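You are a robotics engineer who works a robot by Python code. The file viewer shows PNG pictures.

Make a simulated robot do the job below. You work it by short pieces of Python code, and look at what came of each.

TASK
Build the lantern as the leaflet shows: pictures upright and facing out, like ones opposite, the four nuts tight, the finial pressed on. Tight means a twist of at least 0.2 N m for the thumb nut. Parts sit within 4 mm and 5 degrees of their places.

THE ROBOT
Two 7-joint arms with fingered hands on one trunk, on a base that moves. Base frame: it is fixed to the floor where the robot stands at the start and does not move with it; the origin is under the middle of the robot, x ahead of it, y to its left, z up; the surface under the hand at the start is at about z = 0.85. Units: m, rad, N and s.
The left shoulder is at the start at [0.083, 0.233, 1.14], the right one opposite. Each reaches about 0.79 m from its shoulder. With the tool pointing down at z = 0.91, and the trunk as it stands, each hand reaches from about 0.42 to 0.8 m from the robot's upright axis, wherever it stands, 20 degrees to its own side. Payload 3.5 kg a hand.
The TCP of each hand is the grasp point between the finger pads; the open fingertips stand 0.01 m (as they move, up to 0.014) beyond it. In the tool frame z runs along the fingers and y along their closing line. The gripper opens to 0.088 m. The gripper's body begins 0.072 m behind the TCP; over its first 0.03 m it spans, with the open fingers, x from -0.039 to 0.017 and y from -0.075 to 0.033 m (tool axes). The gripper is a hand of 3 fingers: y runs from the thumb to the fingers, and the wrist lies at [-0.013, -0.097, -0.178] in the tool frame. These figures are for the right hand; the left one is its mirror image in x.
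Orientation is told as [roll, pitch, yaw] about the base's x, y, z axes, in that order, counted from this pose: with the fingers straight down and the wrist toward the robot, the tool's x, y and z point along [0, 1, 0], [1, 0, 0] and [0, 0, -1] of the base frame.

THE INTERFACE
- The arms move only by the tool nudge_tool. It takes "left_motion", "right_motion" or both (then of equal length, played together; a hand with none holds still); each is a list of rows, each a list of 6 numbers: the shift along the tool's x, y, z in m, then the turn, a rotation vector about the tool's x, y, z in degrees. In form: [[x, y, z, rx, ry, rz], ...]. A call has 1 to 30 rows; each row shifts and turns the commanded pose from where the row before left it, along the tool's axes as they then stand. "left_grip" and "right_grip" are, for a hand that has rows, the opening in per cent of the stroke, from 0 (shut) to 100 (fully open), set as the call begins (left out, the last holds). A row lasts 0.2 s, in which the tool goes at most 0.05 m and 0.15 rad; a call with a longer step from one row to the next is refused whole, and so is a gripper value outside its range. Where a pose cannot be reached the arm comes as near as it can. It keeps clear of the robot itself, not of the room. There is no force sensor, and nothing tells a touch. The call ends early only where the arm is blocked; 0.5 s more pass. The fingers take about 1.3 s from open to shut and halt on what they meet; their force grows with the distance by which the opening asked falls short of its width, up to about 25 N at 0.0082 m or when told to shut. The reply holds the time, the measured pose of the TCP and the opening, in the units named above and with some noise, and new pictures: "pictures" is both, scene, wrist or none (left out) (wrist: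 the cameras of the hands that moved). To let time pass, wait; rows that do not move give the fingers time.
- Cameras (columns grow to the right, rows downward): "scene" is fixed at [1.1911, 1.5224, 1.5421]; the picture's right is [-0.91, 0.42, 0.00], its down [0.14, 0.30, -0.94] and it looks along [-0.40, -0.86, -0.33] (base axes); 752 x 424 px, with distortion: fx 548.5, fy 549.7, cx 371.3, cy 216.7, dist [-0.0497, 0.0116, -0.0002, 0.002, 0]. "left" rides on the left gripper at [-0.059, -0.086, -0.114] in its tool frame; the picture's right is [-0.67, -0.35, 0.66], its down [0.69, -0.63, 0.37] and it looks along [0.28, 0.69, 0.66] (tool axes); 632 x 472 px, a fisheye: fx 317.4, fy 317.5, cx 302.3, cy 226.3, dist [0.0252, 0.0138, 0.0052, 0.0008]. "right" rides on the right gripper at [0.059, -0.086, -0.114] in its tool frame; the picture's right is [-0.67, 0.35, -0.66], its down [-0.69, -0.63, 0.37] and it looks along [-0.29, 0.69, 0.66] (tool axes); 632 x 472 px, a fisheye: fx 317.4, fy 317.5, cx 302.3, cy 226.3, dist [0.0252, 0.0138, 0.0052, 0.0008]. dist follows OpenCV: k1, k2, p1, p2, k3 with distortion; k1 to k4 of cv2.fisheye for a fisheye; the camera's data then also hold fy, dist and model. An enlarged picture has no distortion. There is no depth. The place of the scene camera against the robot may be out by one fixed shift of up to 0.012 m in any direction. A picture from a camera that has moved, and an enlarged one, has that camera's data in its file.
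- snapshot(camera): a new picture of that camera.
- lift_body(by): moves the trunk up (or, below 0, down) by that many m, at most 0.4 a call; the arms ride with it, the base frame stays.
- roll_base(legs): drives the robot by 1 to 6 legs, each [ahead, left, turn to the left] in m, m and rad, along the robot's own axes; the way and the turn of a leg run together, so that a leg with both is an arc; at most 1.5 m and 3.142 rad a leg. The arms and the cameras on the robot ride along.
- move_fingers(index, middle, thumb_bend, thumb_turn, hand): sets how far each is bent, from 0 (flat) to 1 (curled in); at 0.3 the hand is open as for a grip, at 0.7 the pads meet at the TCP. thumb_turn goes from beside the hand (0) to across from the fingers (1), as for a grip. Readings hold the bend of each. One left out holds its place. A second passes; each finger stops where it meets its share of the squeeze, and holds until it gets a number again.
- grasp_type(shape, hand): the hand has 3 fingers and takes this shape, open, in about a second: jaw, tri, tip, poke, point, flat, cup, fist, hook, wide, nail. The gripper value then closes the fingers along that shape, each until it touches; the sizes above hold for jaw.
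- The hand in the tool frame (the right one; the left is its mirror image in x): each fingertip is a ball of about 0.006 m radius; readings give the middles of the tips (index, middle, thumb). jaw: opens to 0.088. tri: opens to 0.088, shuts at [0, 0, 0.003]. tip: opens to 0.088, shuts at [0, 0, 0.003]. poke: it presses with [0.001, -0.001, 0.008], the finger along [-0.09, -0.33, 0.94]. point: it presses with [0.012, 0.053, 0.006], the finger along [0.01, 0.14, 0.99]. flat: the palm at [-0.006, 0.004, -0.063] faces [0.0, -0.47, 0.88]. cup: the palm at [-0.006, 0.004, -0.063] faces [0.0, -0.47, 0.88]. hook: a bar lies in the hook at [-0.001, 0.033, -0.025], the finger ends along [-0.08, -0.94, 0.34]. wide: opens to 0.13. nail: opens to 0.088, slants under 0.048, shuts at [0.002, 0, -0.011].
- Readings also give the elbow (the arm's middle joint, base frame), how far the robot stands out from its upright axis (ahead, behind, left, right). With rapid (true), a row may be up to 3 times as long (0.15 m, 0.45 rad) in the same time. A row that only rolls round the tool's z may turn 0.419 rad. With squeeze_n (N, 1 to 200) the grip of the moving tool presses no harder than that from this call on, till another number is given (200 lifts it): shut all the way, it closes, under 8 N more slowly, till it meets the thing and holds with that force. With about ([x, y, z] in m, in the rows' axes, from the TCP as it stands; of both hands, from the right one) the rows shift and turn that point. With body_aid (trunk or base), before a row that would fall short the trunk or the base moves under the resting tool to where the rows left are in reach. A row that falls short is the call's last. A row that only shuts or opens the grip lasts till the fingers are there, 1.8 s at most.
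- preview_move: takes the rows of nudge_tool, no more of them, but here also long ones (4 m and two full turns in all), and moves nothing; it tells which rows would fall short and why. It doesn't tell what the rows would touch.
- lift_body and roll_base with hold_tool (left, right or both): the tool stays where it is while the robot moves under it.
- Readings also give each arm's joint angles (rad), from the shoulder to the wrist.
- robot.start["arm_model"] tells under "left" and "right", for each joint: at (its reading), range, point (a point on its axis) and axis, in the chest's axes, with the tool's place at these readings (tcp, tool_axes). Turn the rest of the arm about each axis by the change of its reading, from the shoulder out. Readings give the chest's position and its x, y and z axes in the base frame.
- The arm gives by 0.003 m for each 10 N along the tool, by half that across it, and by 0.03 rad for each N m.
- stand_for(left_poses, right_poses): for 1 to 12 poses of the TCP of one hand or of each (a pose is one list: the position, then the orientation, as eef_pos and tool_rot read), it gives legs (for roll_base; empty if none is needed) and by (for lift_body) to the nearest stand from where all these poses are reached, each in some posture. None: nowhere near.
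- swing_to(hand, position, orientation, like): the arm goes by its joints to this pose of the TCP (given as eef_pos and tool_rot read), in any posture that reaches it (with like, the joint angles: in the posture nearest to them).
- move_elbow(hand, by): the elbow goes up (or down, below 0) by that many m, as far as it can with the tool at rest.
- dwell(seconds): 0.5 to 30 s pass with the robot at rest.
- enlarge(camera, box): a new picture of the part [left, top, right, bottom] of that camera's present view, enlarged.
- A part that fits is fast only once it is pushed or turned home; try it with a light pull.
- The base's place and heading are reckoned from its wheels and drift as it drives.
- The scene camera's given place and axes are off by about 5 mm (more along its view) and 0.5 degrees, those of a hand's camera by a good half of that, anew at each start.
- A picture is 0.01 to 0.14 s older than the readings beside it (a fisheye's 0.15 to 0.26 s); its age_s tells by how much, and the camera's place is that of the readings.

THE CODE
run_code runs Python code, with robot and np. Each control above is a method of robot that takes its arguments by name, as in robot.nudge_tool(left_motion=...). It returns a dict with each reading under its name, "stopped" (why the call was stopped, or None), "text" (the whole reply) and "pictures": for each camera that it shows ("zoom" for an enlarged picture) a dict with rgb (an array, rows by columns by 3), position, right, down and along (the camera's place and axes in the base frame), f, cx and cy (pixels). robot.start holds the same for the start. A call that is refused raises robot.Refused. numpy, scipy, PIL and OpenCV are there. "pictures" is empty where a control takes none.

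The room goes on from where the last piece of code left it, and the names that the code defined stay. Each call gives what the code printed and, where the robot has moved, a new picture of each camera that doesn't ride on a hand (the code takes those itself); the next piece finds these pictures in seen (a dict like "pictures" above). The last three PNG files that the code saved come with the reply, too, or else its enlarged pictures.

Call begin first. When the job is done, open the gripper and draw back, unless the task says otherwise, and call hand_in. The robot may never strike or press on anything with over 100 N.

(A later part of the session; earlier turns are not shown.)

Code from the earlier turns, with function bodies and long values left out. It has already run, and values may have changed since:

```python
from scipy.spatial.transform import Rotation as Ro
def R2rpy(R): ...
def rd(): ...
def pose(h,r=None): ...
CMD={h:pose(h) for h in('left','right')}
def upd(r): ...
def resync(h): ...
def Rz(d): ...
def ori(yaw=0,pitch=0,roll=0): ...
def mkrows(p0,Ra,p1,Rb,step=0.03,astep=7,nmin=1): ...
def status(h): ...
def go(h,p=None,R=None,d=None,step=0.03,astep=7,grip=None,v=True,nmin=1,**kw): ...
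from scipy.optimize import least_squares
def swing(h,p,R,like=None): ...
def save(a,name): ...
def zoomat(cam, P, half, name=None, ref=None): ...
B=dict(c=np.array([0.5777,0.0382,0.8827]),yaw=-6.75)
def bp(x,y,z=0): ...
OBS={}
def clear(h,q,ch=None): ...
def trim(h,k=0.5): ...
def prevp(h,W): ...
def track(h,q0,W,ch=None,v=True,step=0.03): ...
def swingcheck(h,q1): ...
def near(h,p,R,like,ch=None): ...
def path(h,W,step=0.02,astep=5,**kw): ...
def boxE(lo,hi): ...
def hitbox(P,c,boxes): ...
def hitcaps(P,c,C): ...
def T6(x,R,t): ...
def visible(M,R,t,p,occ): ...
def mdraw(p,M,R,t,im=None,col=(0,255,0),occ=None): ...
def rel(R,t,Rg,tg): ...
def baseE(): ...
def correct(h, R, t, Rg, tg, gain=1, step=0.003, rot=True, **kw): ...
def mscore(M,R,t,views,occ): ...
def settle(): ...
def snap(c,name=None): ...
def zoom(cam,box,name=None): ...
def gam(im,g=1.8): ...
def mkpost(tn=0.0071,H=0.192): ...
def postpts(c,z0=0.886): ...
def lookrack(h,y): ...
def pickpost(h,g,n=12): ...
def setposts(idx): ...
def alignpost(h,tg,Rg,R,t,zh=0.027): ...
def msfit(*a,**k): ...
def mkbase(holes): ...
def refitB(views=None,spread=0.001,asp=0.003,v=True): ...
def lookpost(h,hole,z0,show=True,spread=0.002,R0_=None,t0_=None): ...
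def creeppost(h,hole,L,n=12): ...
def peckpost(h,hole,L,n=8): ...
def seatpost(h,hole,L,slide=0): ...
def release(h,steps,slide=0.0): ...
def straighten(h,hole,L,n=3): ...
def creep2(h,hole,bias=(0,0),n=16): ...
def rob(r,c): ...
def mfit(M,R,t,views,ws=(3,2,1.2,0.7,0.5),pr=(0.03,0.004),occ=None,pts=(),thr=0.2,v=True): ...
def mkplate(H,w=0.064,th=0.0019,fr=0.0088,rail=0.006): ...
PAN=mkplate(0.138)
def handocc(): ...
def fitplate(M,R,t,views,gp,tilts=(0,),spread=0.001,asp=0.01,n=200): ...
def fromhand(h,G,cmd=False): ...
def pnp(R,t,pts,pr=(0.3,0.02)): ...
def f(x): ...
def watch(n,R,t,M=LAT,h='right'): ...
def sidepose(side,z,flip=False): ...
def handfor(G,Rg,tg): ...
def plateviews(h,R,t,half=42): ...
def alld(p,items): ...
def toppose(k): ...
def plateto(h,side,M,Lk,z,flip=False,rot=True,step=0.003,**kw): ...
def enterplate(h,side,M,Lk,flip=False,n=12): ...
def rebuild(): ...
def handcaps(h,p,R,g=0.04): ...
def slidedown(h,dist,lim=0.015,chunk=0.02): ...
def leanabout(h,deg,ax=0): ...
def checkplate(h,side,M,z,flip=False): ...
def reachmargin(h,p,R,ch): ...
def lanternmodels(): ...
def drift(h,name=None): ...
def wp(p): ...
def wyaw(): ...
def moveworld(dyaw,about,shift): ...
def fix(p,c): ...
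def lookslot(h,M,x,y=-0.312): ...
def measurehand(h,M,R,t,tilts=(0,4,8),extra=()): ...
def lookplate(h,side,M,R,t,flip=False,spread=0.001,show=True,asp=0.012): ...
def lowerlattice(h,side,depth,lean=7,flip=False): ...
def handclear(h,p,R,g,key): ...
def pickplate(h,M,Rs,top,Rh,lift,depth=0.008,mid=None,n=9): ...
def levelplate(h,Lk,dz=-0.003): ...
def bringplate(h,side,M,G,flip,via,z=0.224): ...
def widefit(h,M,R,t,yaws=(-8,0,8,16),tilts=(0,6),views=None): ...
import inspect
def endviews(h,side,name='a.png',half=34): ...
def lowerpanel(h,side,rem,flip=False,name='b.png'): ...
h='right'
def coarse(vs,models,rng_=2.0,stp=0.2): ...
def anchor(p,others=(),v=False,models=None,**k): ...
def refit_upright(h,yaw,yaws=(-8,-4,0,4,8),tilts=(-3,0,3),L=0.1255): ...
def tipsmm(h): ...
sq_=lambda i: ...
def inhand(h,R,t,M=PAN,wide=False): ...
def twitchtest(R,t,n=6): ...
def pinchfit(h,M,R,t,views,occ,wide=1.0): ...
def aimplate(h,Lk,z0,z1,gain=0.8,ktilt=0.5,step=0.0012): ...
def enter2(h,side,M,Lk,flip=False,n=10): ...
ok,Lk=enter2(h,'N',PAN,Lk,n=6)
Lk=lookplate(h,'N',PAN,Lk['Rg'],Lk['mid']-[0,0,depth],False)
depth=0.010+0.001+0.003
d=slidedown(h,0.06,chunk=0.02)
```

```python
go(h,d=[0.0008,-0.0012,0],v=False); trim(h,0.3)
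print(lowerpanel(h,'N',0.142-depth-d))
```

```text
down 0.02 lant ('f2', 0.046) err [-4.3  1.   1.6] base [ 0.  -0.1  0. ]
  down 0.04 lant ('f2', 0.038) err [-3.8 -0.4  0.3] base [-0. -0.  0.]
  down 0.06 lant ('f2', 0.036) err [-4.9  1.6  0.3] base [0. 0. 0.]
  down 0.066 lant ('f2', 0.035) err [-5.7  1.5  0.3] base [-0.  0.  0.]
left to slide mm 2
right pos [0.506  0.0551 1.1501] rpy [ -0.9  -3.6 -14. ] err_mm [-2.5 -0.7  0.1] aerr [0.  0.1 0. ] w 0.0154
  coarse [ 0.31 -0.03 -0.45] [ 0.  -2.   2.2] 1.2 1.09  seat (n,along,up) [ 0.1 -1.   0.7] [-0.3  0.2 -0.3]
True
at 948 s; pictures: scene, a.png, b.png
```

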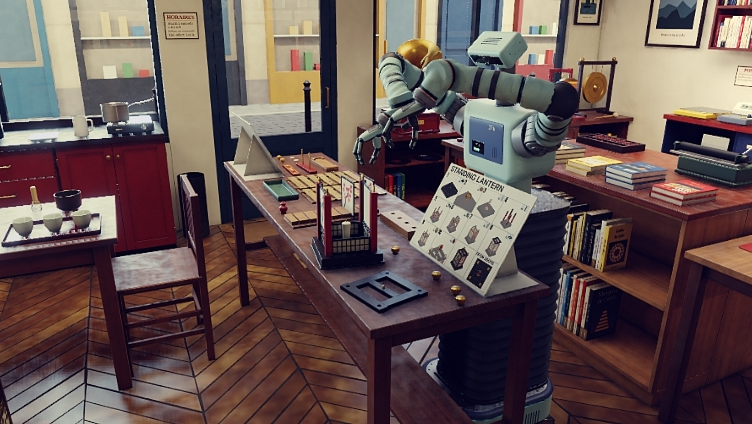

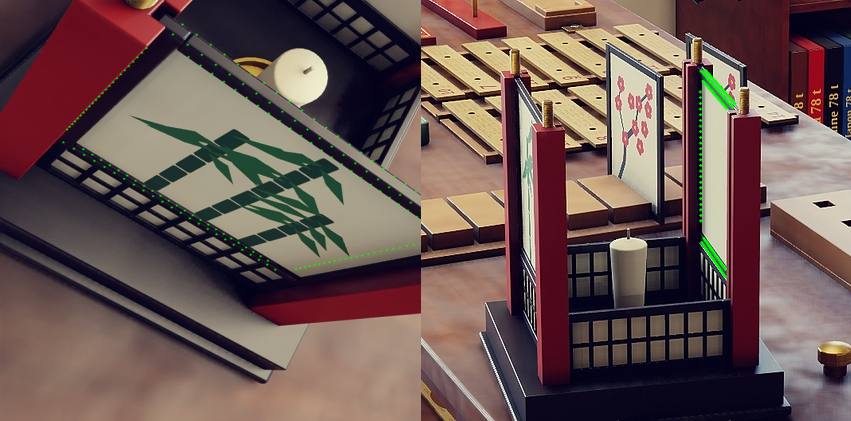

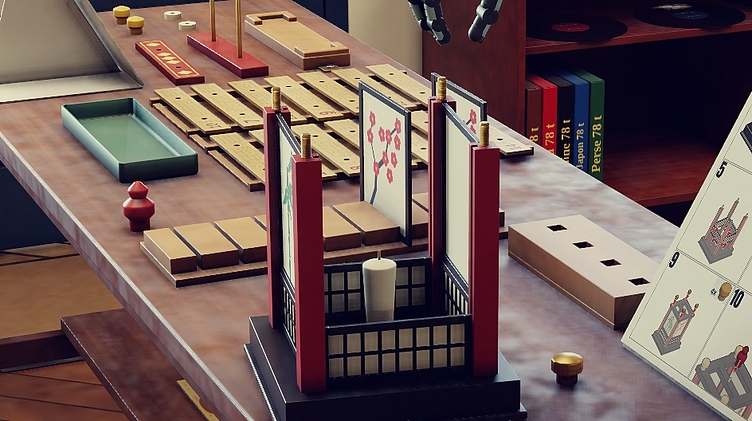

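```python
resync(h); go(h,[0.50,0.04,1.22],ori(346))
top=wp([0.3357,-0.309,0.9965]); Rg,tg=sidepose('R',0.224,False); print(tg)
W1=[([0.47,-0.1,1.24],ori(325)),([0.44,-0.22,1.23],ori(280)),([0.40,-0.28,1.2],ori(225)),(top+[0,0,0.1],ori(180)),(top+[0,0,0.04],ori(180))]
W2=[(top+[0,0,-0.011],ori(180)),(top+[0,0,0.16],ori(180)),([0.42,-0.25,1.24],ori(130)),([0.52,-0.1,1.26],ori(90)),(tg+[0,0,0.147],ori(79,-4)),(tg+[0,0,-0.05],ori(79,-4))]
track(h,rd()[h+'_joint angles'],W1+W2); prevp(h,W1)
```

```text
right pos [0.503  0.0405 1.2205] rpy [  0.1  -0.1 -14.3] err_mm [3.  0.5 0.5] aerr [ 0.1 -0.1 -0.3] w 0.0154
[ 0.5611 -0.0201  1.1097]
    [ 2.37  1.08 -1.88  1.92 -2.11  1.8  -1.9 ] elb [ 0.23 -0.29  1.46] err 0.0 lim 0.59 (0.098, 'chest', 'upper')
    [ 2.44  1.17 -2.13  1.85 -2.16  2.18 -1.66] elb [ 0.2  -0.31  1.46] err 0.0 lim 0.44 (0.098, 'chest', 'upper')
    [ 2.35  1.19 -2.27  1.64 -2.07  2.55 -1.27] elb [ 0.22 -0.32  1.44] err 0.0 lim 0.3 (0.098, 'chest', 'upper')
    [ 1.89  1.5  -1.96  1.76 -1.8   2.37 -0.39] elb [ 0.19 -0.4   1.35] err 0.0 lim 0.3 (0.09, 'panels', 'thumb')
    [ 1.72  1.45 -1.92  1.76 -1.74  2.16 -0.27] elb [ 0.2  -0.4   1.33] err 0.0 lim 0.3 (0.031, 'panels', 'thumb')
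    [ 1.59  1.4  -1.91  1.73 -1.7   2.   -0.19] elb [ 0.21 -0.4   1.31] err 0.0 lim 0.3 (0.004, 'panels', 'thumb')
    [ 2.09  1.5  -2.04  1.71 -1.92  2.62 -0.59] elb [ 0.18 -0.4   1.38] err 0.0 lim 0.24 (0.004, 'panels', 'thumb')
    [ 1.94  1.37 -1.68  1.27 -1.5   2.5   0.34] elb [ 0.22 -0.37  1.37] err 0.0 lim 0.21 (0.004, 'panels', 'thumb')
    [ 1.88  1.1  -1.44  1.19 -1.18  1.72  1.59] elb [ 0.27 -0.32  1.37] err 0.0 lim 0.21 (0.004, 'panels', 'thumb')
    [ 1.88  0.92 -1.41  1.11 -1.15  1.46  1.92] elb [ 0.3  -0.27  1.36] err 0.0 lim 0.21 (0.004, 'panels', 'thumb')
    [ 1.52  0.91 -1.42  1.32 -1.15  1.04  1.96] elb [ 0.31 -0.3   1.27] err 0.0 lim 0.21 (0.004, 'panels', 'thumb')
12 rows: every row is in reach | right
at 949 s; pictures: scene
```

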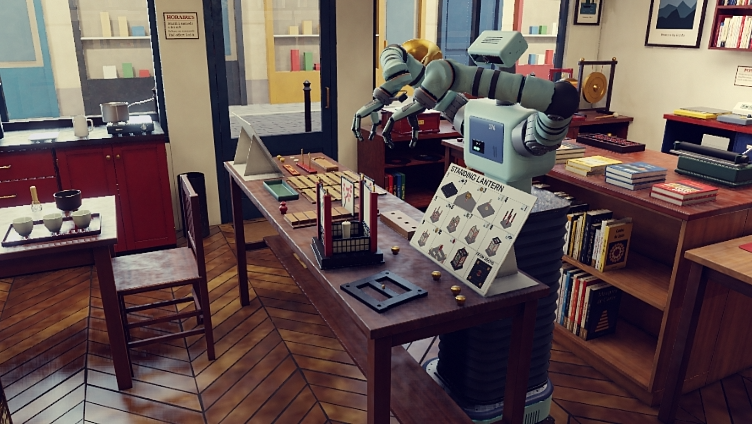

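```python
path(h,W1,step=0.03,astep=7); resync(h); go(h,top+[0,0,0.04],ori(180),step=0.005); trim(h,0.7); go(h,top+[0,0,0.04],ori(180),nmin=2)
Rs,ts,top=lookslot(h,PAN,0.3357,-0.309)
pr=snap(h); zz=zoomat(h,top+[0,0,-0.01],110,None,pr); save(mdraw(zz,PAN,Rs,ts),'b.png')
```

```text
[2.36, 1.084, -1.874, 1.894, -2.079, 1.784, -1.932] ('chest', ('upper', 0.116)) 0.0154
   [2.447, 1.159, -2.145, 1.829, -2.138, 2.171, -1.691] ('chest', ('upper', 0.121)) 0.0154
   [2.365, 1.166, -2.316, 1.625, -2.03, 2.534, -1.299] ('chest', ('upper', 0.124)) 0.0154
   [1.908, 1.478, -1.988, 1.751, -1.794, 2.395, -0.419] ('panels', ('thumb', 0.09)) 0.0154
   [1.728, 1.445, -1.937, 1.759, -1.73, 2.185, -0.288] ('panels', ('thumb', 0.03)) 0.0154
right pos [ 0.3366 -0.309   1.0373] rpy [  -0.6   -4.2 -180. ] err_mm [ 0.1 -2.3  0.8] aerr [0.6 4.2 0. ] w 0.0154
right pos [ 0.3361 -0.3052  1.0373] rpy [  0.    0.3 180. ] err_mm [-0.4  1.5  0.8] aerr [-0.  -0.3 -0. ] w 0.0154
right pos [ 0.3363 -0.3051  1.0364] rpy [  0.    0.2 179.9] err_mm [-0.2  1.6 -0.1] aerr [-0.  -0.2 -0.1] w 0.0154
top [ 0.3379 -0.3082  0.9962] [ 0.   0.6 -0.4] model [ 0.3365 -0.3067  0.9965]
at 960 s; pictures: scene, a.png, b.png
```

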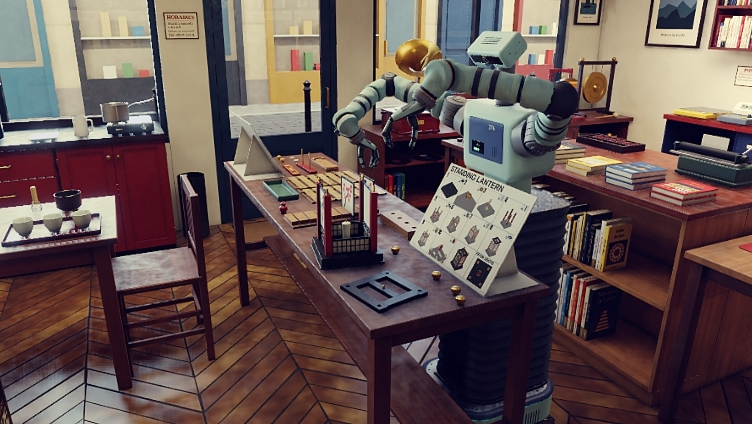

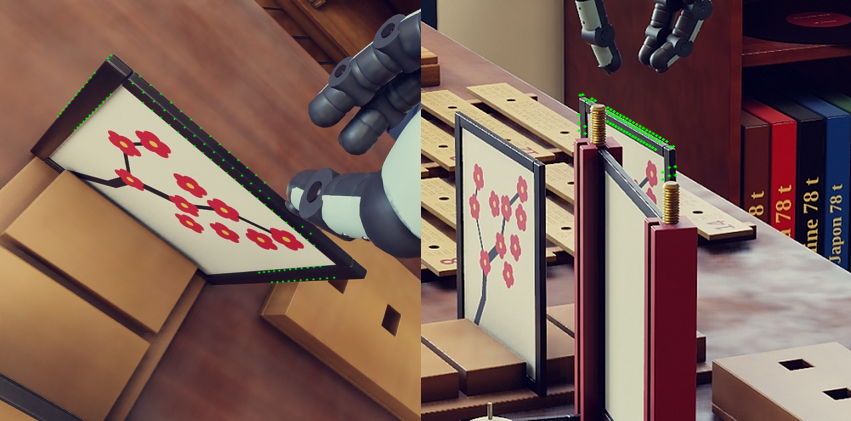

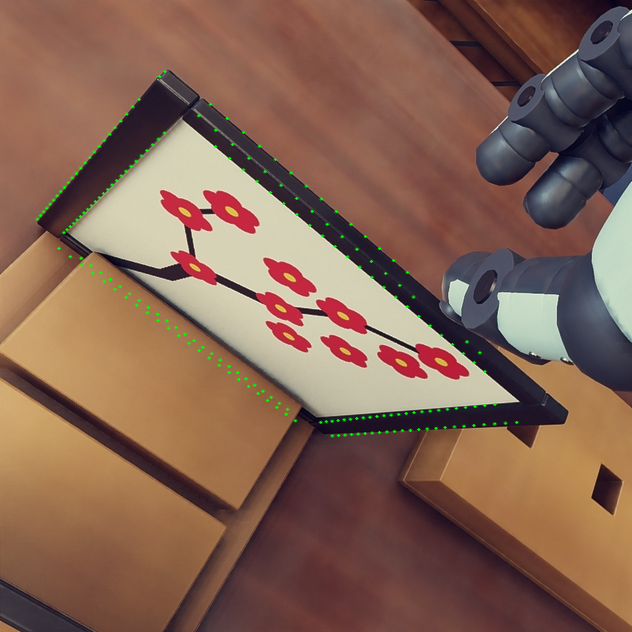

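```python
Rh=ori(179.6,-3)
go(h,top+[0,0,0.012],Rh,step=0.008); trim(h,0.6); go(h,top+[0,0,0.010],Rh,nmin=2)
R,t=pickplate(h,PAN,Rs,top,Rh,0.035,depth=0.0105,n=8)
P=OBS['panels']; OBS['panels']=P[P[:,0]>0.40]
R,t,G=widefit(h,PAN,R,t,yaws=(-6,0,6,12),tilts=(-3,0,3))
```

```text
right pos [ 0.3398 -0.3065  1.0109] rpy [  0.1  -3.  179.5] err_mm [1.9 1.7 2.7] aerr [-0.1 -0.  -0.1] w 0.0154
right pos [ 0.3385 -0.3065  1.0049] rpy [  0.1  -2.8 179.7] err_mm [ 0.6  1.7 -1.3] aerr [-0.1 -0.2  0.1] w 0.0154
right pos [ 0.3396 -0.3076  0.9837] rpy [  0.1  -2.8 179.7] err_mm [ 1.4  0.6 -2. ] aerr [-0.1 -0.2  0.1] w 0.0154
('panels', ('thumb', 0.001))
right pos [ 0.3396 -0.3076  0.9837] rpy [  0.1  -2.8 179.7] err_mm [ 1.4  0.6 -2. ] aerr [-0.1 -0.2  0.1] w 0.001 [0.69, 0.7, 0.68, 1.0]
[[0.0073, 0.0039, 0.0034], [-0.0071, 0.0058, 0.0017], [0.0, -0.0079, 0.0023]]
right pos [ 0.3399 -0.3059  1.0205] rpy [  0.1  -2.7 179.7] err_mm [ 1.7  2.3 -0.2] aerr [-0.1 -0.3  0.1] w 0.0009
[[0.0072, 0.0042, 0.0042], [-0.0084, 0.0062, 0.0025], [-0.0011, -0.0077, 0.0019]]
score 1.4 in hand [  1.4  -6.8 126.2] world rot [-0.2  2.   4.5]
at 967 s; pictures: scene, a.png
```

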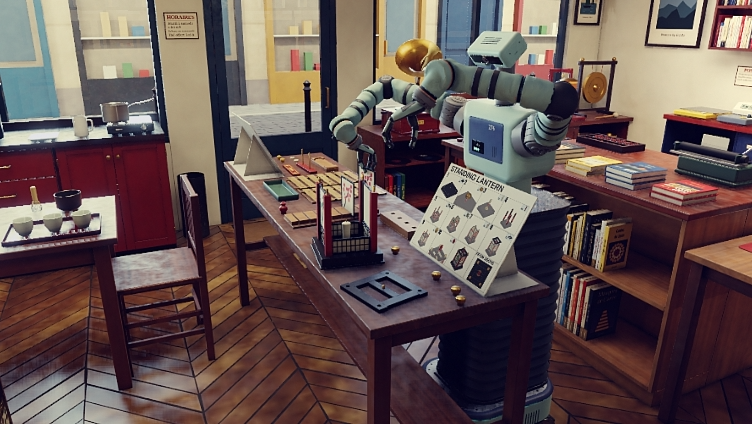

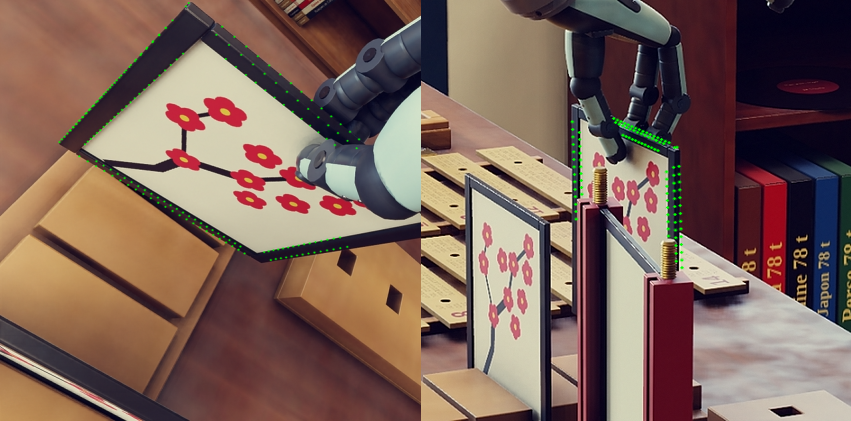

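```python
def bring2(h,side,G,via):
    Rg,tg=sidepose(side,0.240,False); ph,Rh=handfor(G,Rg,tg); print('target',ph,np.degrees(R2rpy(Rh)))
    W=[(p,Rh if R is None else R) for p,R in via]+[(ph+[0,0,0.005],Rh)]
    if not prevp(h,W+[(ph-[0,0,0.17],Rh)]): return None
    path(h,W); resync(h); go(h,ph,Rh,step=0.005,astep=1.5); trim(h,0.6)
    R,t=fromhand(h,G,True); R,t,G=widefit(h,PAN,R,t,yaws=(-7,0,7),tilts=(-2,2))
    Lk=lookplate(h,side,PAN,R,t,False,spread=0.002)
    for i in range(3):
        Rt,tg=aimplate(h,Lk,24,24,gain=0.9,ktilt=0.9,step=0.003); Lk=lookplate(h,side,PAN,Rt,tg,False); print('      ',tipsmm(h))
        if abs(Lk['e'][:,1].mean())<1.1 and np.abs(Lk['e'][:,0]).max()<2: break
    return Lk
p0,R0_=CMD[h]
Lk=bring2(h,'R',G,[(p0+[0,0,0.06],R0_),(p0+[0,0,0.15],R0_),(np.array([0.42,-0.25,1.24]),ori(130)),(np.array([0.52,-0.1,1.262]),ori(90))])
```

```text
target [ 0.5619 -0.0201  1.2521] [-0.2863 -0.9896 73.9001]
14 rows: every row is in reach | right 
   [1.827, 1.496, -1.929, 1.784, -1.787, 2.316, -0.337] ('panels', ('thumb', 0.108)) 0.0008
   [2.138, 1.524, -2.054, 1.745, -1.96, 2.697, -0.623] ('chest', ('upper', 0.15)) 0.0008
   [1.967, 1.419, -1.679, 1.372, -1.433, 2.4, 0.426] ('chest', ('upper', 0.146)) 0.0008
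   [1.929, 1.143, -1.468, 1.292, -1.14, 1.644, 1.635] ('chest', ('upper', 0.128)) 0.0017
   [1.974, 0.97, -1.504, 1.248, -1.145, 1.33, 2.103] ('chest', ('upper', 0.116)) 0.0017
right pos [ 0.5506 -0.0171  1.2664] rpy [-2.3 -3.6 74.1] err_mm [-11.3   3.    9.3] aerr [ 1.9 -2.6  0.1] w 0.0017
right pos [ 0.5615 -0.0205  1.2503] rpy [-0.2 -1.  74. ] err_mm [-0.4 -0.4 -1.8] aerr [0.  0.1 0.1] w 0.0007
score 1.38 in hand [  2.1 -10.1 123.4] world rot [ -0.8   0.  -99.8]
  coarse [0.27 0.24 0.48] [-1.7  0.4  0.6] 1.17 0.71 posts [[0.2, 0.2, -0.8], [0.3, -0.9, -1.1]] s 1.34  ends(n,along,up) [ 3.8 -3.5 50.6] [ 8.2 -3.4 51.8] rot [-0.5 -2.5  2. ] span 139.9
  coarse [ 0.14  0.25 -0.37] [-0.5  2.1 -0.2] 1.35 0.65 posts [[0.2, 0.0, -0.8], [0.0, -0.1, 0.0]] s 1.39  ends(n,along,up) [ 5.  -2.7 21.9] [-0.7 -2.5 23.5] rot [-0.7 -0.9 -2.6] span 140.2
       [[7.9, 4.3, 3.3], [-7.8, 5.7, 3.3], [-0.3, -7.3, 2.8]]
  coarse [ 0.16 -0.07  0.01] [-0.4  1.6 -0.3] 1.4 0.83 posts [[0.2, 0.2, -0.7], [0.0, -0.1, -0.0]] s 1.42  ends(n,along,up) [-2.5  1.9 25.1] [-0.4  1.9 23.5] rot [0.7 0.6 1. ] span 140.2
       [[7.9, 4.3, 3.3], [-8.0, 4.8, 3.8], [-0.3, -8.0, 3.5]]
  coarse [0.67 0.14 0.23] [-0.2  0.1  0.6] 1.38 0.7 posts [[0.2, 0.2, -0.7], [0.0, -0.2, -0.1]] s 1.39  ends(n,along,up) [-1.2 -0.1 23.5] [-0.8 -0.1 23.6] rot [-0.   0.9  0.2] span 140.2
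       [[7.9, 4.3, 3.3], [-8.0, 4.8, 3.8], [-0.3, -8.0, 3.5]]
at 984 s; pictures: scene, a.png
```

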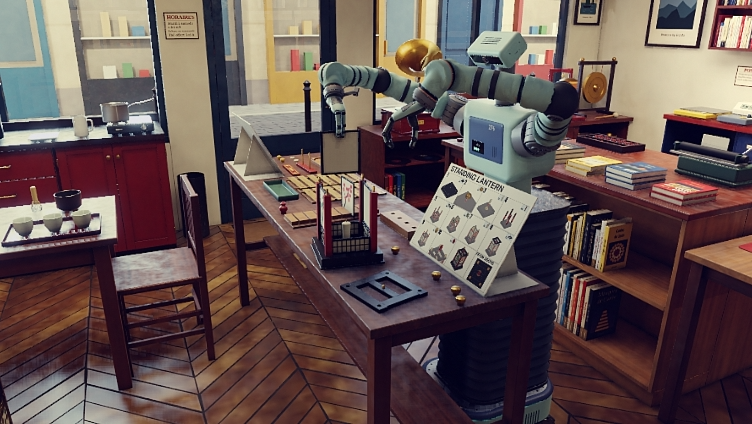

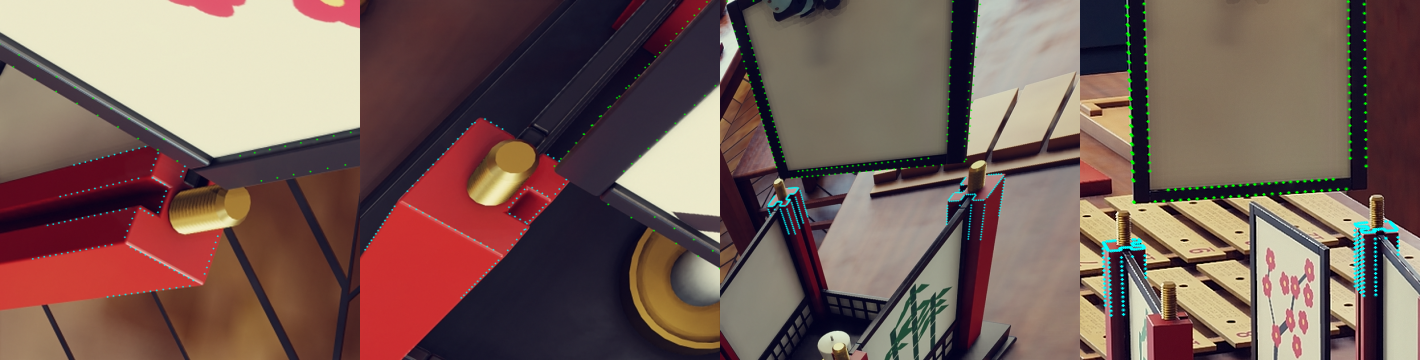

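```python
Rt,tg=aimplate(h,Lk,3,5,gain=0.7,ktilt=0.3,step=0.004); Lk=lookplate(h,'R',PAN,Rt,tg,False); print(tipsmm(h))
ok,Lk=enter2(h,'R',PAN,Lk,n=8); print(ok)
```

```text
coarse [0.39 0.27 0.09] [-0.4  0.8  0.6] 1.35 0.81 posts [[0.1, 0.2, -0.8], [0.0, -0.1, -0.1]] s 1.39  ends(n,along,up) [1.1 0.7 3.1] [1.6 0.7 4.8] rot [-0.8  0.4  0.2] span 140.1
[[7.9, 4.3, 3.3], [-8.0, 4.8, 3.8], [-0.3, -8.0, 3.5]]
aim1  coarse [ 0.52 -0.05  0.41] [-0.8 -0.   1. ] 1.27 0.78 posts [[0.3, 0.1, -0.8], [0.2, -1.1, -1.5]] s 1.36  ends(n,along,up) [ 1.5 -0.4  1.1] [-0.1 -0.4  2.9] rot [-0.8  0.2 -0.7] span 140.1
       [[7.9, 4.3, 3.3], [-8.0, 4.8, 3.8], [-0.3, -8.0, 3.5]]
aim1  coarse [0.18 0.01 0.07] [-0.9  0.7  0.2] 1.41 0.71 posts [[0.2, 0.2, -0.6], [0.0, -0.1, -0.1]] s 1.41  ends(n,along,up) [ 0.6 -0.1  1.5] [ 1.2 -0.1  3.3] rot [-0.8  0.2  0.2] span 140.2
       [[7.9, 4.3, 3.3], [-8.0, 4.8, 3.8], [-0.3, -8.0, 3.5]]
aim1  coarse [0.44 0.01 0.42] [ 0.  -0.7  0.1] 1.25 0.76 posts [[0.2, 0.2, -0.8], [0.4, -0.9, -1.2]] s 1.42  ends(n,along,up) [0.  0.3 1. ] [0.1 0.3 2.8] rot [-0.8  0.1  0. ] span 139.9
       [[7.9, 4.3, 3.3], [-8.0, 4.8, 3.8], [-0.3, -8.0, 3.5]]
down1  coarse [0.5  0.11 0.56] [-0.4  0.3 -0.1] 1.26 0.76 posts [[0.1, 0.2, -0.7], [0.3, -1.0, -1.3]] s 1.41  ends(n,along,up) [-0.2  0.2 -4.3] [-0.2  0.2 -2.5] rot [-0.8  0.1  0. ] span 139.8
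       [[7.9, 4.3, 3.3], [-8.0, 4.8, 3.8], [-0.3, -8.0, 3.5]]
True
at 991 s; pictures: scene, a.png
```

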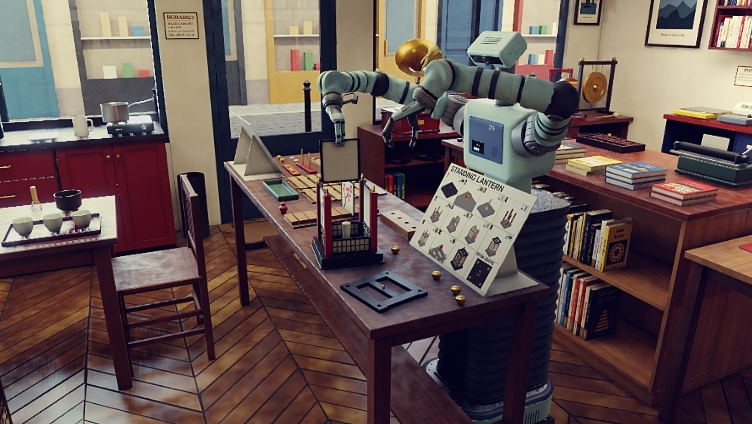

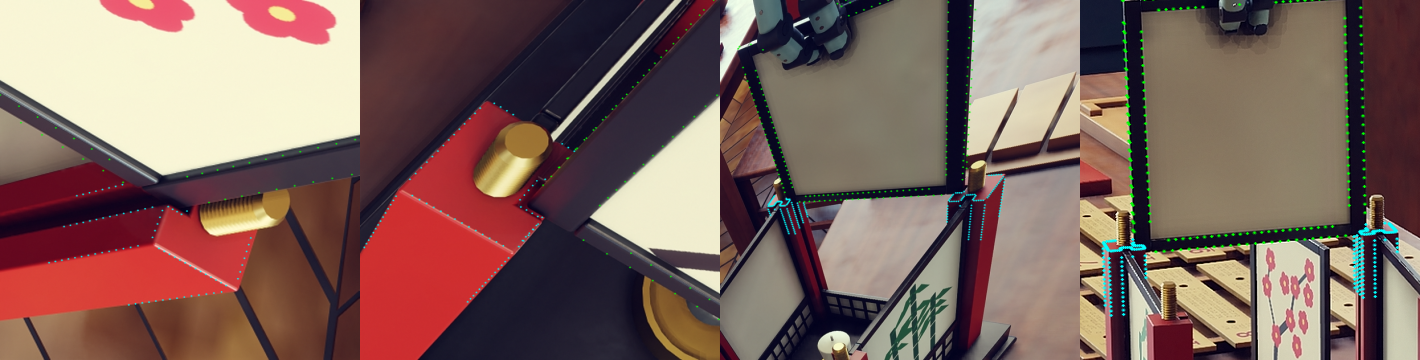

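```python
def slidedown(h,dist,lim=0.015,chunk=0.02,xy=None):
    done=0; xy=pose(h)[0][:2] if xy is None else xy; fixv=np.zeros(2)
    while done<dist-1e-6:
        d=min(chunk,dist-done); p,R=CMD[h]
        q=track(h,rd()[h+'_joint angles'],[(p-[0,0,d],R)],v=False)[0][-1]; c=clear(h,q); c.pop('chest'); k=min(c,key=lambda k:c[k][1])
        if c[k][1]<lim+0.01 and c[k][0] in('fore','upper'):
            r=upd(robot.move_elbow(hand=h,by=0.05)); q=track(h,rd()[h+'_joint angles'],[(p-[0,0,d],R)],v=False)[0][-1]; c=clear(h,q); c.pop('chest'); k=min(c,key=lambda k:c[k][1])
        if c[k][1]<lim: print('stop at',round(done,3),k,c[k]); break
        if not go(h,d=[*fixv,-d],step=0.005,v=False): break
        done+=d; err=(pose(h)[0]-CMD[h][0])*1000; dev=pose(h)[0][:2]-xy; fixv=np.clip(-0.45*dev,-0.0015,0.0015); c0=B['c'].copy(); refitB(v=False)
        print('  down',round(done,3),k,c[k],'err',err.round(1),'dev',(dev*1e3).round(1),'base',((B['c']-c0)*1000).round(1))
        if err[2]>4.5 or np.linalg.norm(B['c']-c0)>0.0015: print('resistance'); break
    return done
xy=pose(h)[0][:2]; depth=levelplate(h,Lk,dz=-0.005); xy=(pose(h)[0][:2]); 
Lk=lookplate(h,'R',PAN,Lk['Rg'],Lk['mid']-[0,0,depth],False); depth=-Lk['e'][:,2].mean()*1e-3+0.0005; trim(h,0.6)
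assert depth>0.005 and np.abs(Lk['e'][:,0]).max()<1.6
d=slidedown(h,0.06,chunk=0.02,xy=xy); z2=zoomat('scene',bp(0,0,0.16),55,'b.png')
```

```text
coarse [0.62 0.25 0.5 ] [ 1.  -0.   0.1] 1.25 0.75 posts [[0.2, 0.2, -0.8], [0.2, -0.8, -1.0]] s 1.35  ends(n,along,up) [ 0.6  0.3 -7.7] [ 0.8  0.3 -7.6] rot [-0.  -0.3  0.1] span 140.0
  down 0.02 lant ('f2', 0.089) err [-0.4 -1.1  0. ] dev [-0.2 -0.3] base [-0.  0.  0.]
  down 0.04 lant ('f2', 0.074) err [ 0.2 -2.6 -1.1] dev [ 0.5 -1.6] base [-0. -0.  0.]
  down 0.06 lant ('f2', 0.062) err [ 0.5 -3.7 -1.4] dev [ 0.6 -2. ] base [0. 0. 0.]
at 998 s; pictures: scene, a.png, b.png
```

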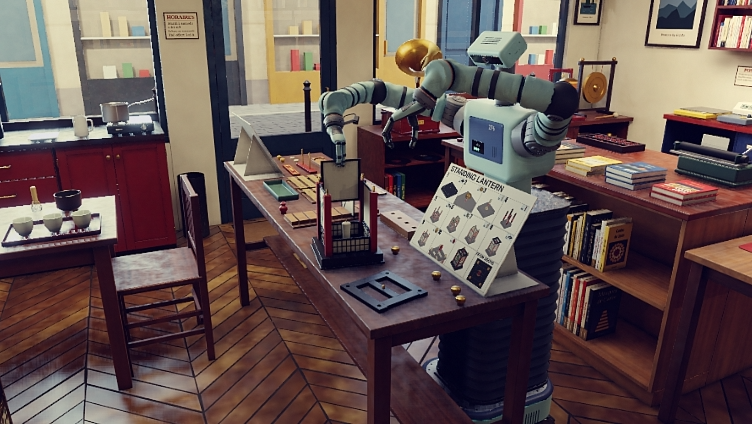

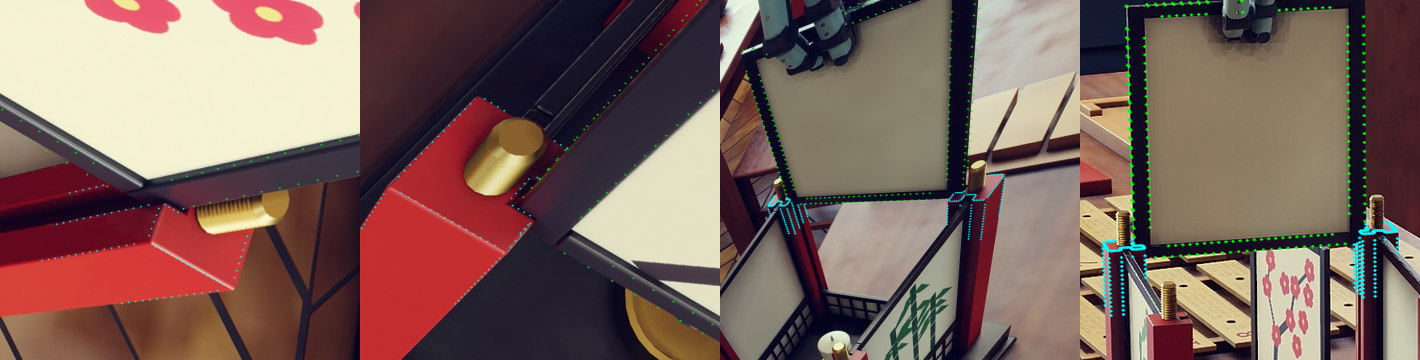

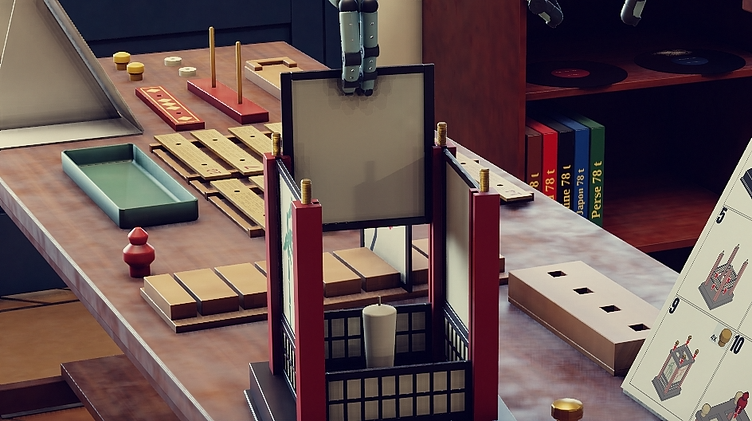

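```python
go(h,d=[0,0.0015,0],v=False); trim(h,0.4)
print(lowerpanel(h,'R',0.142-depth-d))
```

```text
down 0.02 lant ('f2', 0.05) err [-1.5 -1.8  0.2] dev [-1.5 -0.4] base [-0. -0.  0.]
  down 0.04 lant ('f2', 0.041) err [-0.5 -2.9  0.3] dev [ 0.1 -1.3] base [-0. -0.  0.]
  down 0.06 lant ('f2', 0.037) err [-1.5 -4.2 -0.3] dev [-0.9 -2.1] base [ 0. -0.  0.]
  down 0.072 lant ('f2', 0.036) err [-0.9 -4.6  0.5] dev [ 0.1 -1.5] base [0. 0. 0.]
left to slide mm 2
right pos [ 0.5645 -0.0193  1.1476] rpy [-0.3 -3.8 73.5] err_mm [-0.6 -2.  -2.4] aerr [-0.1  0.2 -0.1] w 0.0153
  coarse [ 0.53 -0.42 -0.3 ] [-0.4 -2.4  1.1] 1.31 1.09  seat (n,along,up) [2.1 1.7 0.4] [-0.4 -0.3 -0.1]
True
at 1010 s; pictures: scene, a.png, b.png
```

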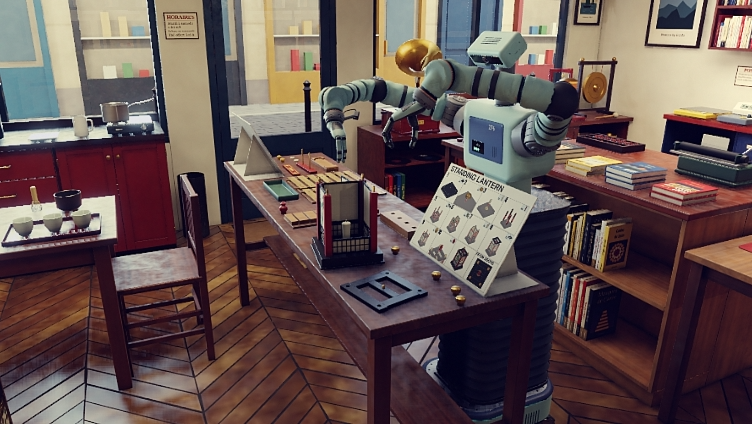

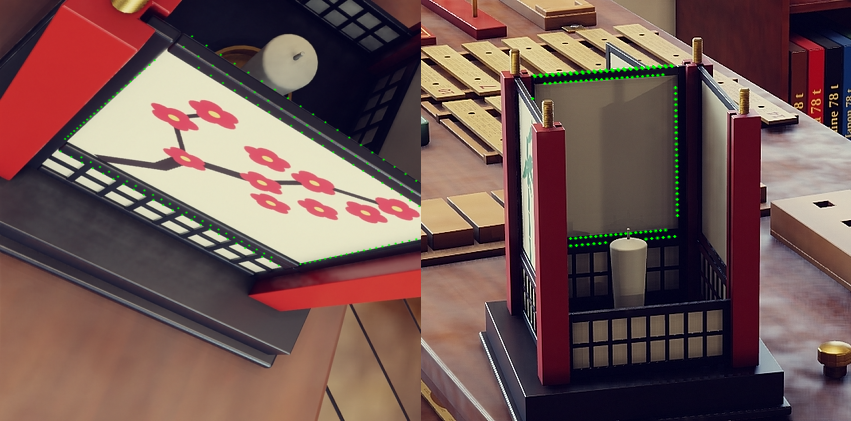

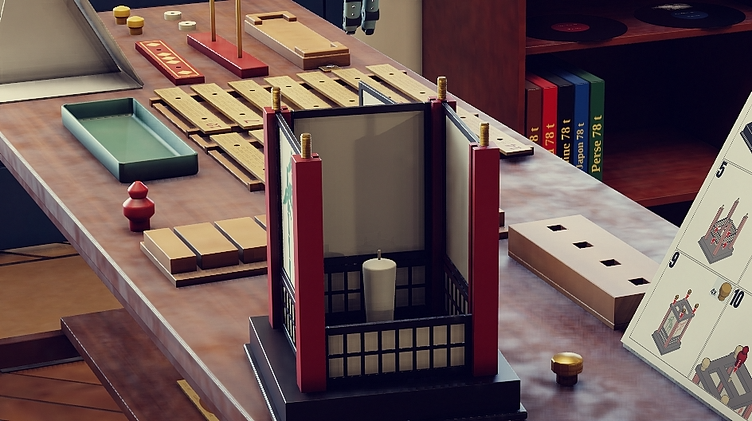

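```python
resync(h); path(h,[([0.55,-0.04,1.22],ori(76)),([0.45,-0.28,1.24],ori(110))],step=0.03)
qA=near(h,[0.44,-0.3,1.24],ori(0),[1.9,1.8,-1.46,1.93,2.06,-1.42,0.99]); swingcheck(h,qA)
top=wp([0.4198,-0.309,0.9965]); Rg,tg=sidepose('L',0.224,False); print(tg)
W=[(top+[0,0,0.04],ori(0)),(top+[0,0,-0.011],ori(0)),(top+[0,0,0.16],ori(0)),([0.48,-0.2,1.25],ori(35)),([0.55,-0.03,1.265],ori(70)),(tg+[0,0,0.147],ori(76,-3)),(tg+[0,0,-0.05],ori(76,-3))]
track(h,qA,W)
```

```text
[1.906, 0.976, -1.52, 1.251, -1.164, 1.372, 2.025] ('chest', ('upper', 0.118)) 0.0153
   [1.934, 1.372, -1.67, 1.131, -1.417, 2.353, 0.646] ('chest', ('upper', 0.142)) 0.0153
right pos [ 0.4512 -0.2786  1.2513] rpy [  0.9  -0.7 109.8] err_mm [ 1.2  1.4 11.3] aerr [ 0.4  1.  -0.2] w 0.0153
near [ 1.9   1.86 -1.46  2.    2.04 -1.42  1.02] 0.0 [ 0.09 -0.44  1.35]
swing (0.142, 'chest', 'upper') tcp box [ 0.44 -0.3   1.24] [ 0.59 -0.18  1.44]
[0.5883 0.1172 1.1097]
    [ 1.53  1.87 -1.74  2.23  1.24 -0.8   1.22] elb [ 0.08 -0.45  1.32] err 0.0 lim 0.29 (0.032, 'panels', 'f2')
    [ 1.42  1.79 -1.8   2.19  0.96 -0.71  1.41] elb [ 0.1  -0.45  1.31] err 0.0 lim 0.29 (0.005, 'panels', 'f2')
    [ 1.77  1.96 -1.58  2.18  1.79 -1.14  1.01] elb [ 0.06 -0.44  1.34] err 0.0 lim 0.28 (0.005, 'panels', 'f2')
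    [ 1.9   1.6  -1.45  1.81  2.33 -1.27  0.38] elb [ 0.16 -0.41  1.36] err 0.0 lim 0.28 (0.005, 'panels', 'f2')
    [ 1.88  0.98 -1.33  1.24  2.64 -1.45 -0.11] elb [ 0.3  -0.29  1.36] err 0.0 lim 0.23 (0.005, 'panels', 'f2')
    [ 1.93  0.47 -1.3   0.68  2.65 -1.48 -0.25] elb [ 0.33 -0.14  1.35] err 0.0 lim 0.21 (0.005, 'panels', 'f2')
    [ 1.61  0.5  -1.38  0.99  2.38 -1.03 -0.41] elb [ 0.35 -0.18  1.25] err 0.0 lim 0.21 (0.005, 'panels', 'f2')
at 1013 s; pictures: scene
```

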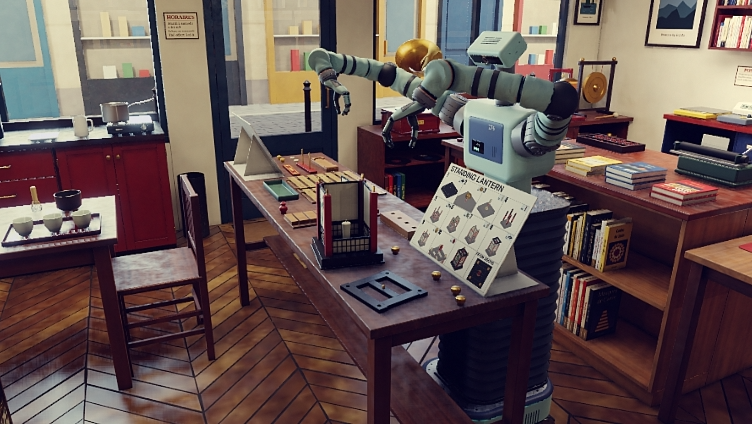

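```python
swing(h,[0.44,-0.3,1.24],ori(0),qA)
go(h,top+[0,0,0.045],ori(0)); trim(h,0.8); go(h,top+[0,0,0.04],ori(0),nmin=2)
Rs,ts,top=lookslot(h,PAN,0.4198,-0.309)
pr=snap(h); zz=zoomat(h,top+[0,0,-0.01],110,None,pr); save(mdraw(zz,PAN,Rs,ts),'b.png')
```

```text
right pos [ 0.4397 -0.3005  1.2404] rpy [-0.1 -0.1 -0.3] err_mm [-0.3 -0.5  0.4] aerr [-0.1 -0.1 -0.3] w 0.0154 [1.869, 1.838, -1.419, 1.977, 2.075, -1.454, 1.011] [0.0917, -0.438, 1.3518]
right pos [ 0.4124 -0.3088  1.0438] rpy [-0.1 -0.1 -0.3] err_mm [-8.2 -2.1  2.3] aerr [-0.1 -0.1 -0.3] w 0.0154
right pos [ 0.4192 -0.307   1.0367] rpy [0.1 0.1 0.3] err_mm [-1.4 -0.3  0.2] aerr [0.1 0.1 0.3] w 0.0154
top [ 0.4211 -0.309   0.9962] [-0.   0.4 -0.3] model [ 0.4206 -0.3067  0.9965]
at 1021 s; pictures: scene, a.png, b.png
```

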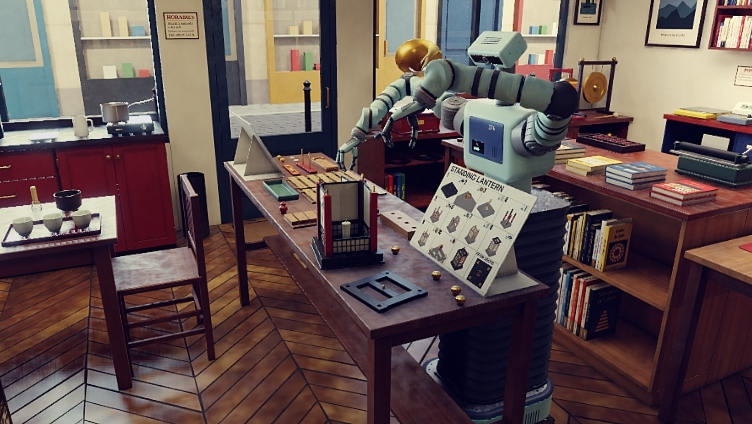

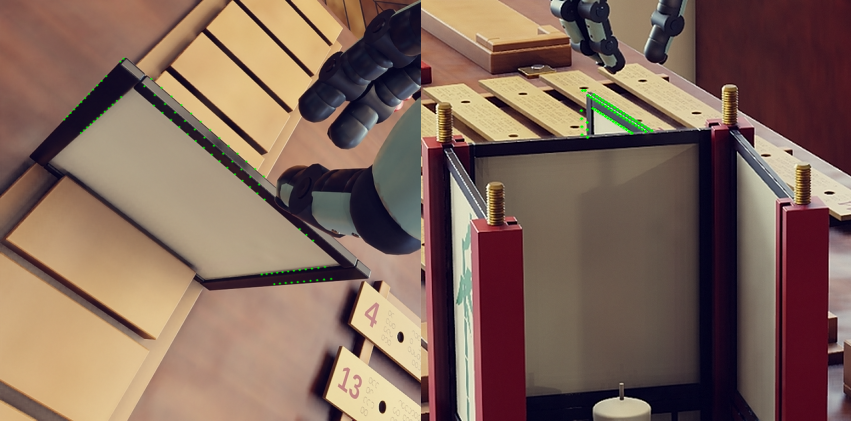

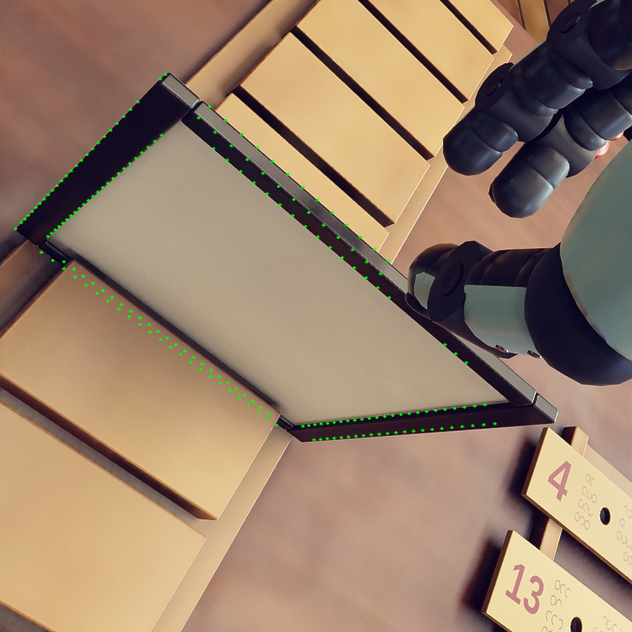

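```python
def calibdel(h,W):
    resync(h); D=[]; 
    for p,R in W:
        p0,Ra=pose(h); resync(h); rows=mkrows(*CMD[h],np.array(p,float),R,0.03,7); r=upd(robot.nudge_tool(**{h+'_motion':rows})); assert not r['stopped']; upd(robot.dwell(seconds=0.5)); D.append((p0,Ra,rows,*pose(h))); resync(h)
    return D
def playrows(p,R,rows):
    for r in rows: p=p+R@np.array(r[:3]); R=R@Ro.from_rotvec(np.radians(r[3:])).as_matrix()
    return p,R
def fitdel(D):
    def f(x):
        Rd=Ro.from_rotvec(x[:3]).as_matrix(); out=[]
        for p0,Ra,rows,p1,Rb in D:
            p,R=playrows(p0+Ra@x[3:],Ra@Rd,rows); R=R@Rd.T; p=p-R@x[3:]
            out+=[(p-p1)*1e3,np.degrees(Ro.from_matrix(R@Rb.T).as_rotvec())*3]
        return np.concatenate(out+[x[3:]*30])
    s=least_squares(f,np.zeros(6)); print(np.degrees(s.x[:3]).round(2),(s.x[3:]*1e3).round(1)); print(f(np.zeros(6))[:-3].reshape(-1,6).round(1)); print(s.fun[:-3].reshape(-1,6).round(1)); return s.x
D_r=calibdel(h,[([0.42,-0.307,1.24],ori(0)),([0.55,-0.307,1.24],ori(0)),([0.55,-0.307,1.24],ori(70)),([0.55,-0.307,1.1],ori(70)),([0.5,-0.2,1.2],ori(0)),([0.5,-0.35,1.2],ori(0)),([0.42,-0.307,1.2],ori(0)),([0.421,-0.308,1.06],ori(0))])
xd=fitdel(D_r)
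```

```text
[ 2.02  0.08 -0.77] [1.5 0.5 4.5]
[[-6.4 -1.8  1.6 -0.  -0.3  0.7]
 [-1.2 -1.2  4.6 -0.2 -0.2  0.7]
 [-1.8  0.1 -0.1 -5.3 -3.4 -0.4]
 [ 1.8  2.8 -2.6 -1.6 -0.3 -0.4]
 [ 2.4 -2.1  4.4  7.4  4.7 -0.6]
 [-2.4 -1.   2.1 -0.9  0.   0.5]
 [ 0.3  0.8 -2.5  0.9 -0.3  0.3]
 [ 5.5 -1.2  1.  -0.2 -0.3  0.7]]
[[ 0.8 -2.   1.5 -0.  -0.3  0.7]
 [-1.2  0.5  0.2 -0.1 -0.2  0.7]
 [ 0.3  0.3 -0.1  0.6  0.4 -0.5]
 [-0.  -1.7 -2.4 -1.5 -0.4 -0.2]
 [ 0.2  0.2  1.4  1.6  0.8 -0.5]
 [-0.3 -1.2  1.8 -0.9  0.1  0.3]
 [-0.1 -0.3  0.5  0.9 -0.4  0.4]
 [ 0.5 -1.   1.  -0.2 -0.3  0.7]]
at 1039 s; pictures: scene
```

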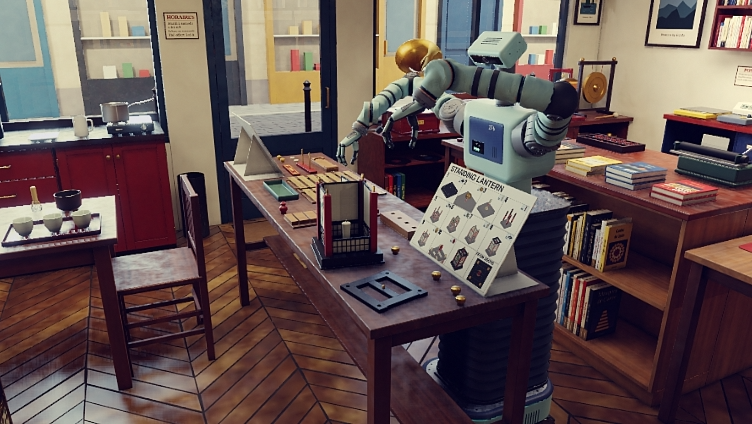

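```python
DEL={'right':(Ro.from_rotvec(np.radians([2.05,0.05,-0.6])).as_matrix(),np.array([0.001,0.0005,0.0])),'left':(np.eye(3),np.zeros(3))}
def tocmd(h,p,R): return p+R@DEL[h][1],R@DEL[h][0]
def hrows(h,p0,Ra,p1,Rb,step=0.03,astep=7,nmin=1): return mkrows(*tocmd(h,p0,Ra),*tocmd(h,p1,Rb),step,astep,nmin)
exec(inspect.getsource(go).replace('mkrows(p0,Ra,p1,Rb,step,astep,nmin)','hrows(h,p0,Ra,p1,Rb,step,astep,nmin)'))
exec(inspect.getsource(prevp).replace('mkrows(p0,Ra,p,R,0.08,20)','hrows(h,p0,Ra,p,R,0.08,20)'))
Rh=ori(-0.4,-3)
go(h,top+[0,0,0.012],Rh,step=0.01); trim(h,0.6); go(h,top+[0,0,0.010],Rh,nmin=2)
R,t=pickplate(h,PAN,Rs,top,Rh,0.035,depth=0.0105,n=8)
OBS.pop('panels')
R,t,G=widefit(h,PAN,R,t,yaws=(-6,0,6,12),tilts=(-3,0,3))
```

```text
right pos [ 0.4214 -0.3085  1.0092] rpy [ 0.3 -3.   0.1] err_mm [0.3 0.5 1. ] aerr [0.3 0.  0.5] w 0.0154
right pos [ 0.4218 -0.311   1.0069] rpy [ 0.4 -3.  -0.3] err_mm [ 0.7 -2.   0.7] aerr [ 0.4 -0.   0.1] w 0.0154
right pos [ 0.421  -0.3109  0.9874] rpy [ 0.3 -2.9 -0.2] err_mm [ 0.1 -1.9  1.8] aerr [0.3 0.1 0.2] w 0.0154
('panels', ('f2', 0.005))
right pos [ 0.421  -0.3106  0.9877] rpy [ 0.3 -3.1 -0.3] err_mm [ 0.1 -1.6  2.1] aerr [ 0.3 -0.1  0.1] w 0.0001 [0.68, 0.71, 0.69, 1.0]
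[[0.0073, 0.0032, 0.0044], [-0.0068, 0.0043, 0.0015], [-0.0003, -0.0089, 0.0018]]
right pos [ 0.4213 -0.3118  1.0212] rpy [ 0.3 -3.1 -0.3] err_mm [ 0.4 -2.8  0.6] aerr [ 0.3 -0.1  0.1] w 0.002
[[0.0084, 0.0034, 0.0024], [-0.0077, 0.0041, 0.0033], [0.0001, -0.0063, 0.0016]]
score 1.44 in hand [  8.1  -7.5 127.9] world rot [ 3.  -1.9  1.3]
at 1046 s; pictures: scene, a.png
```

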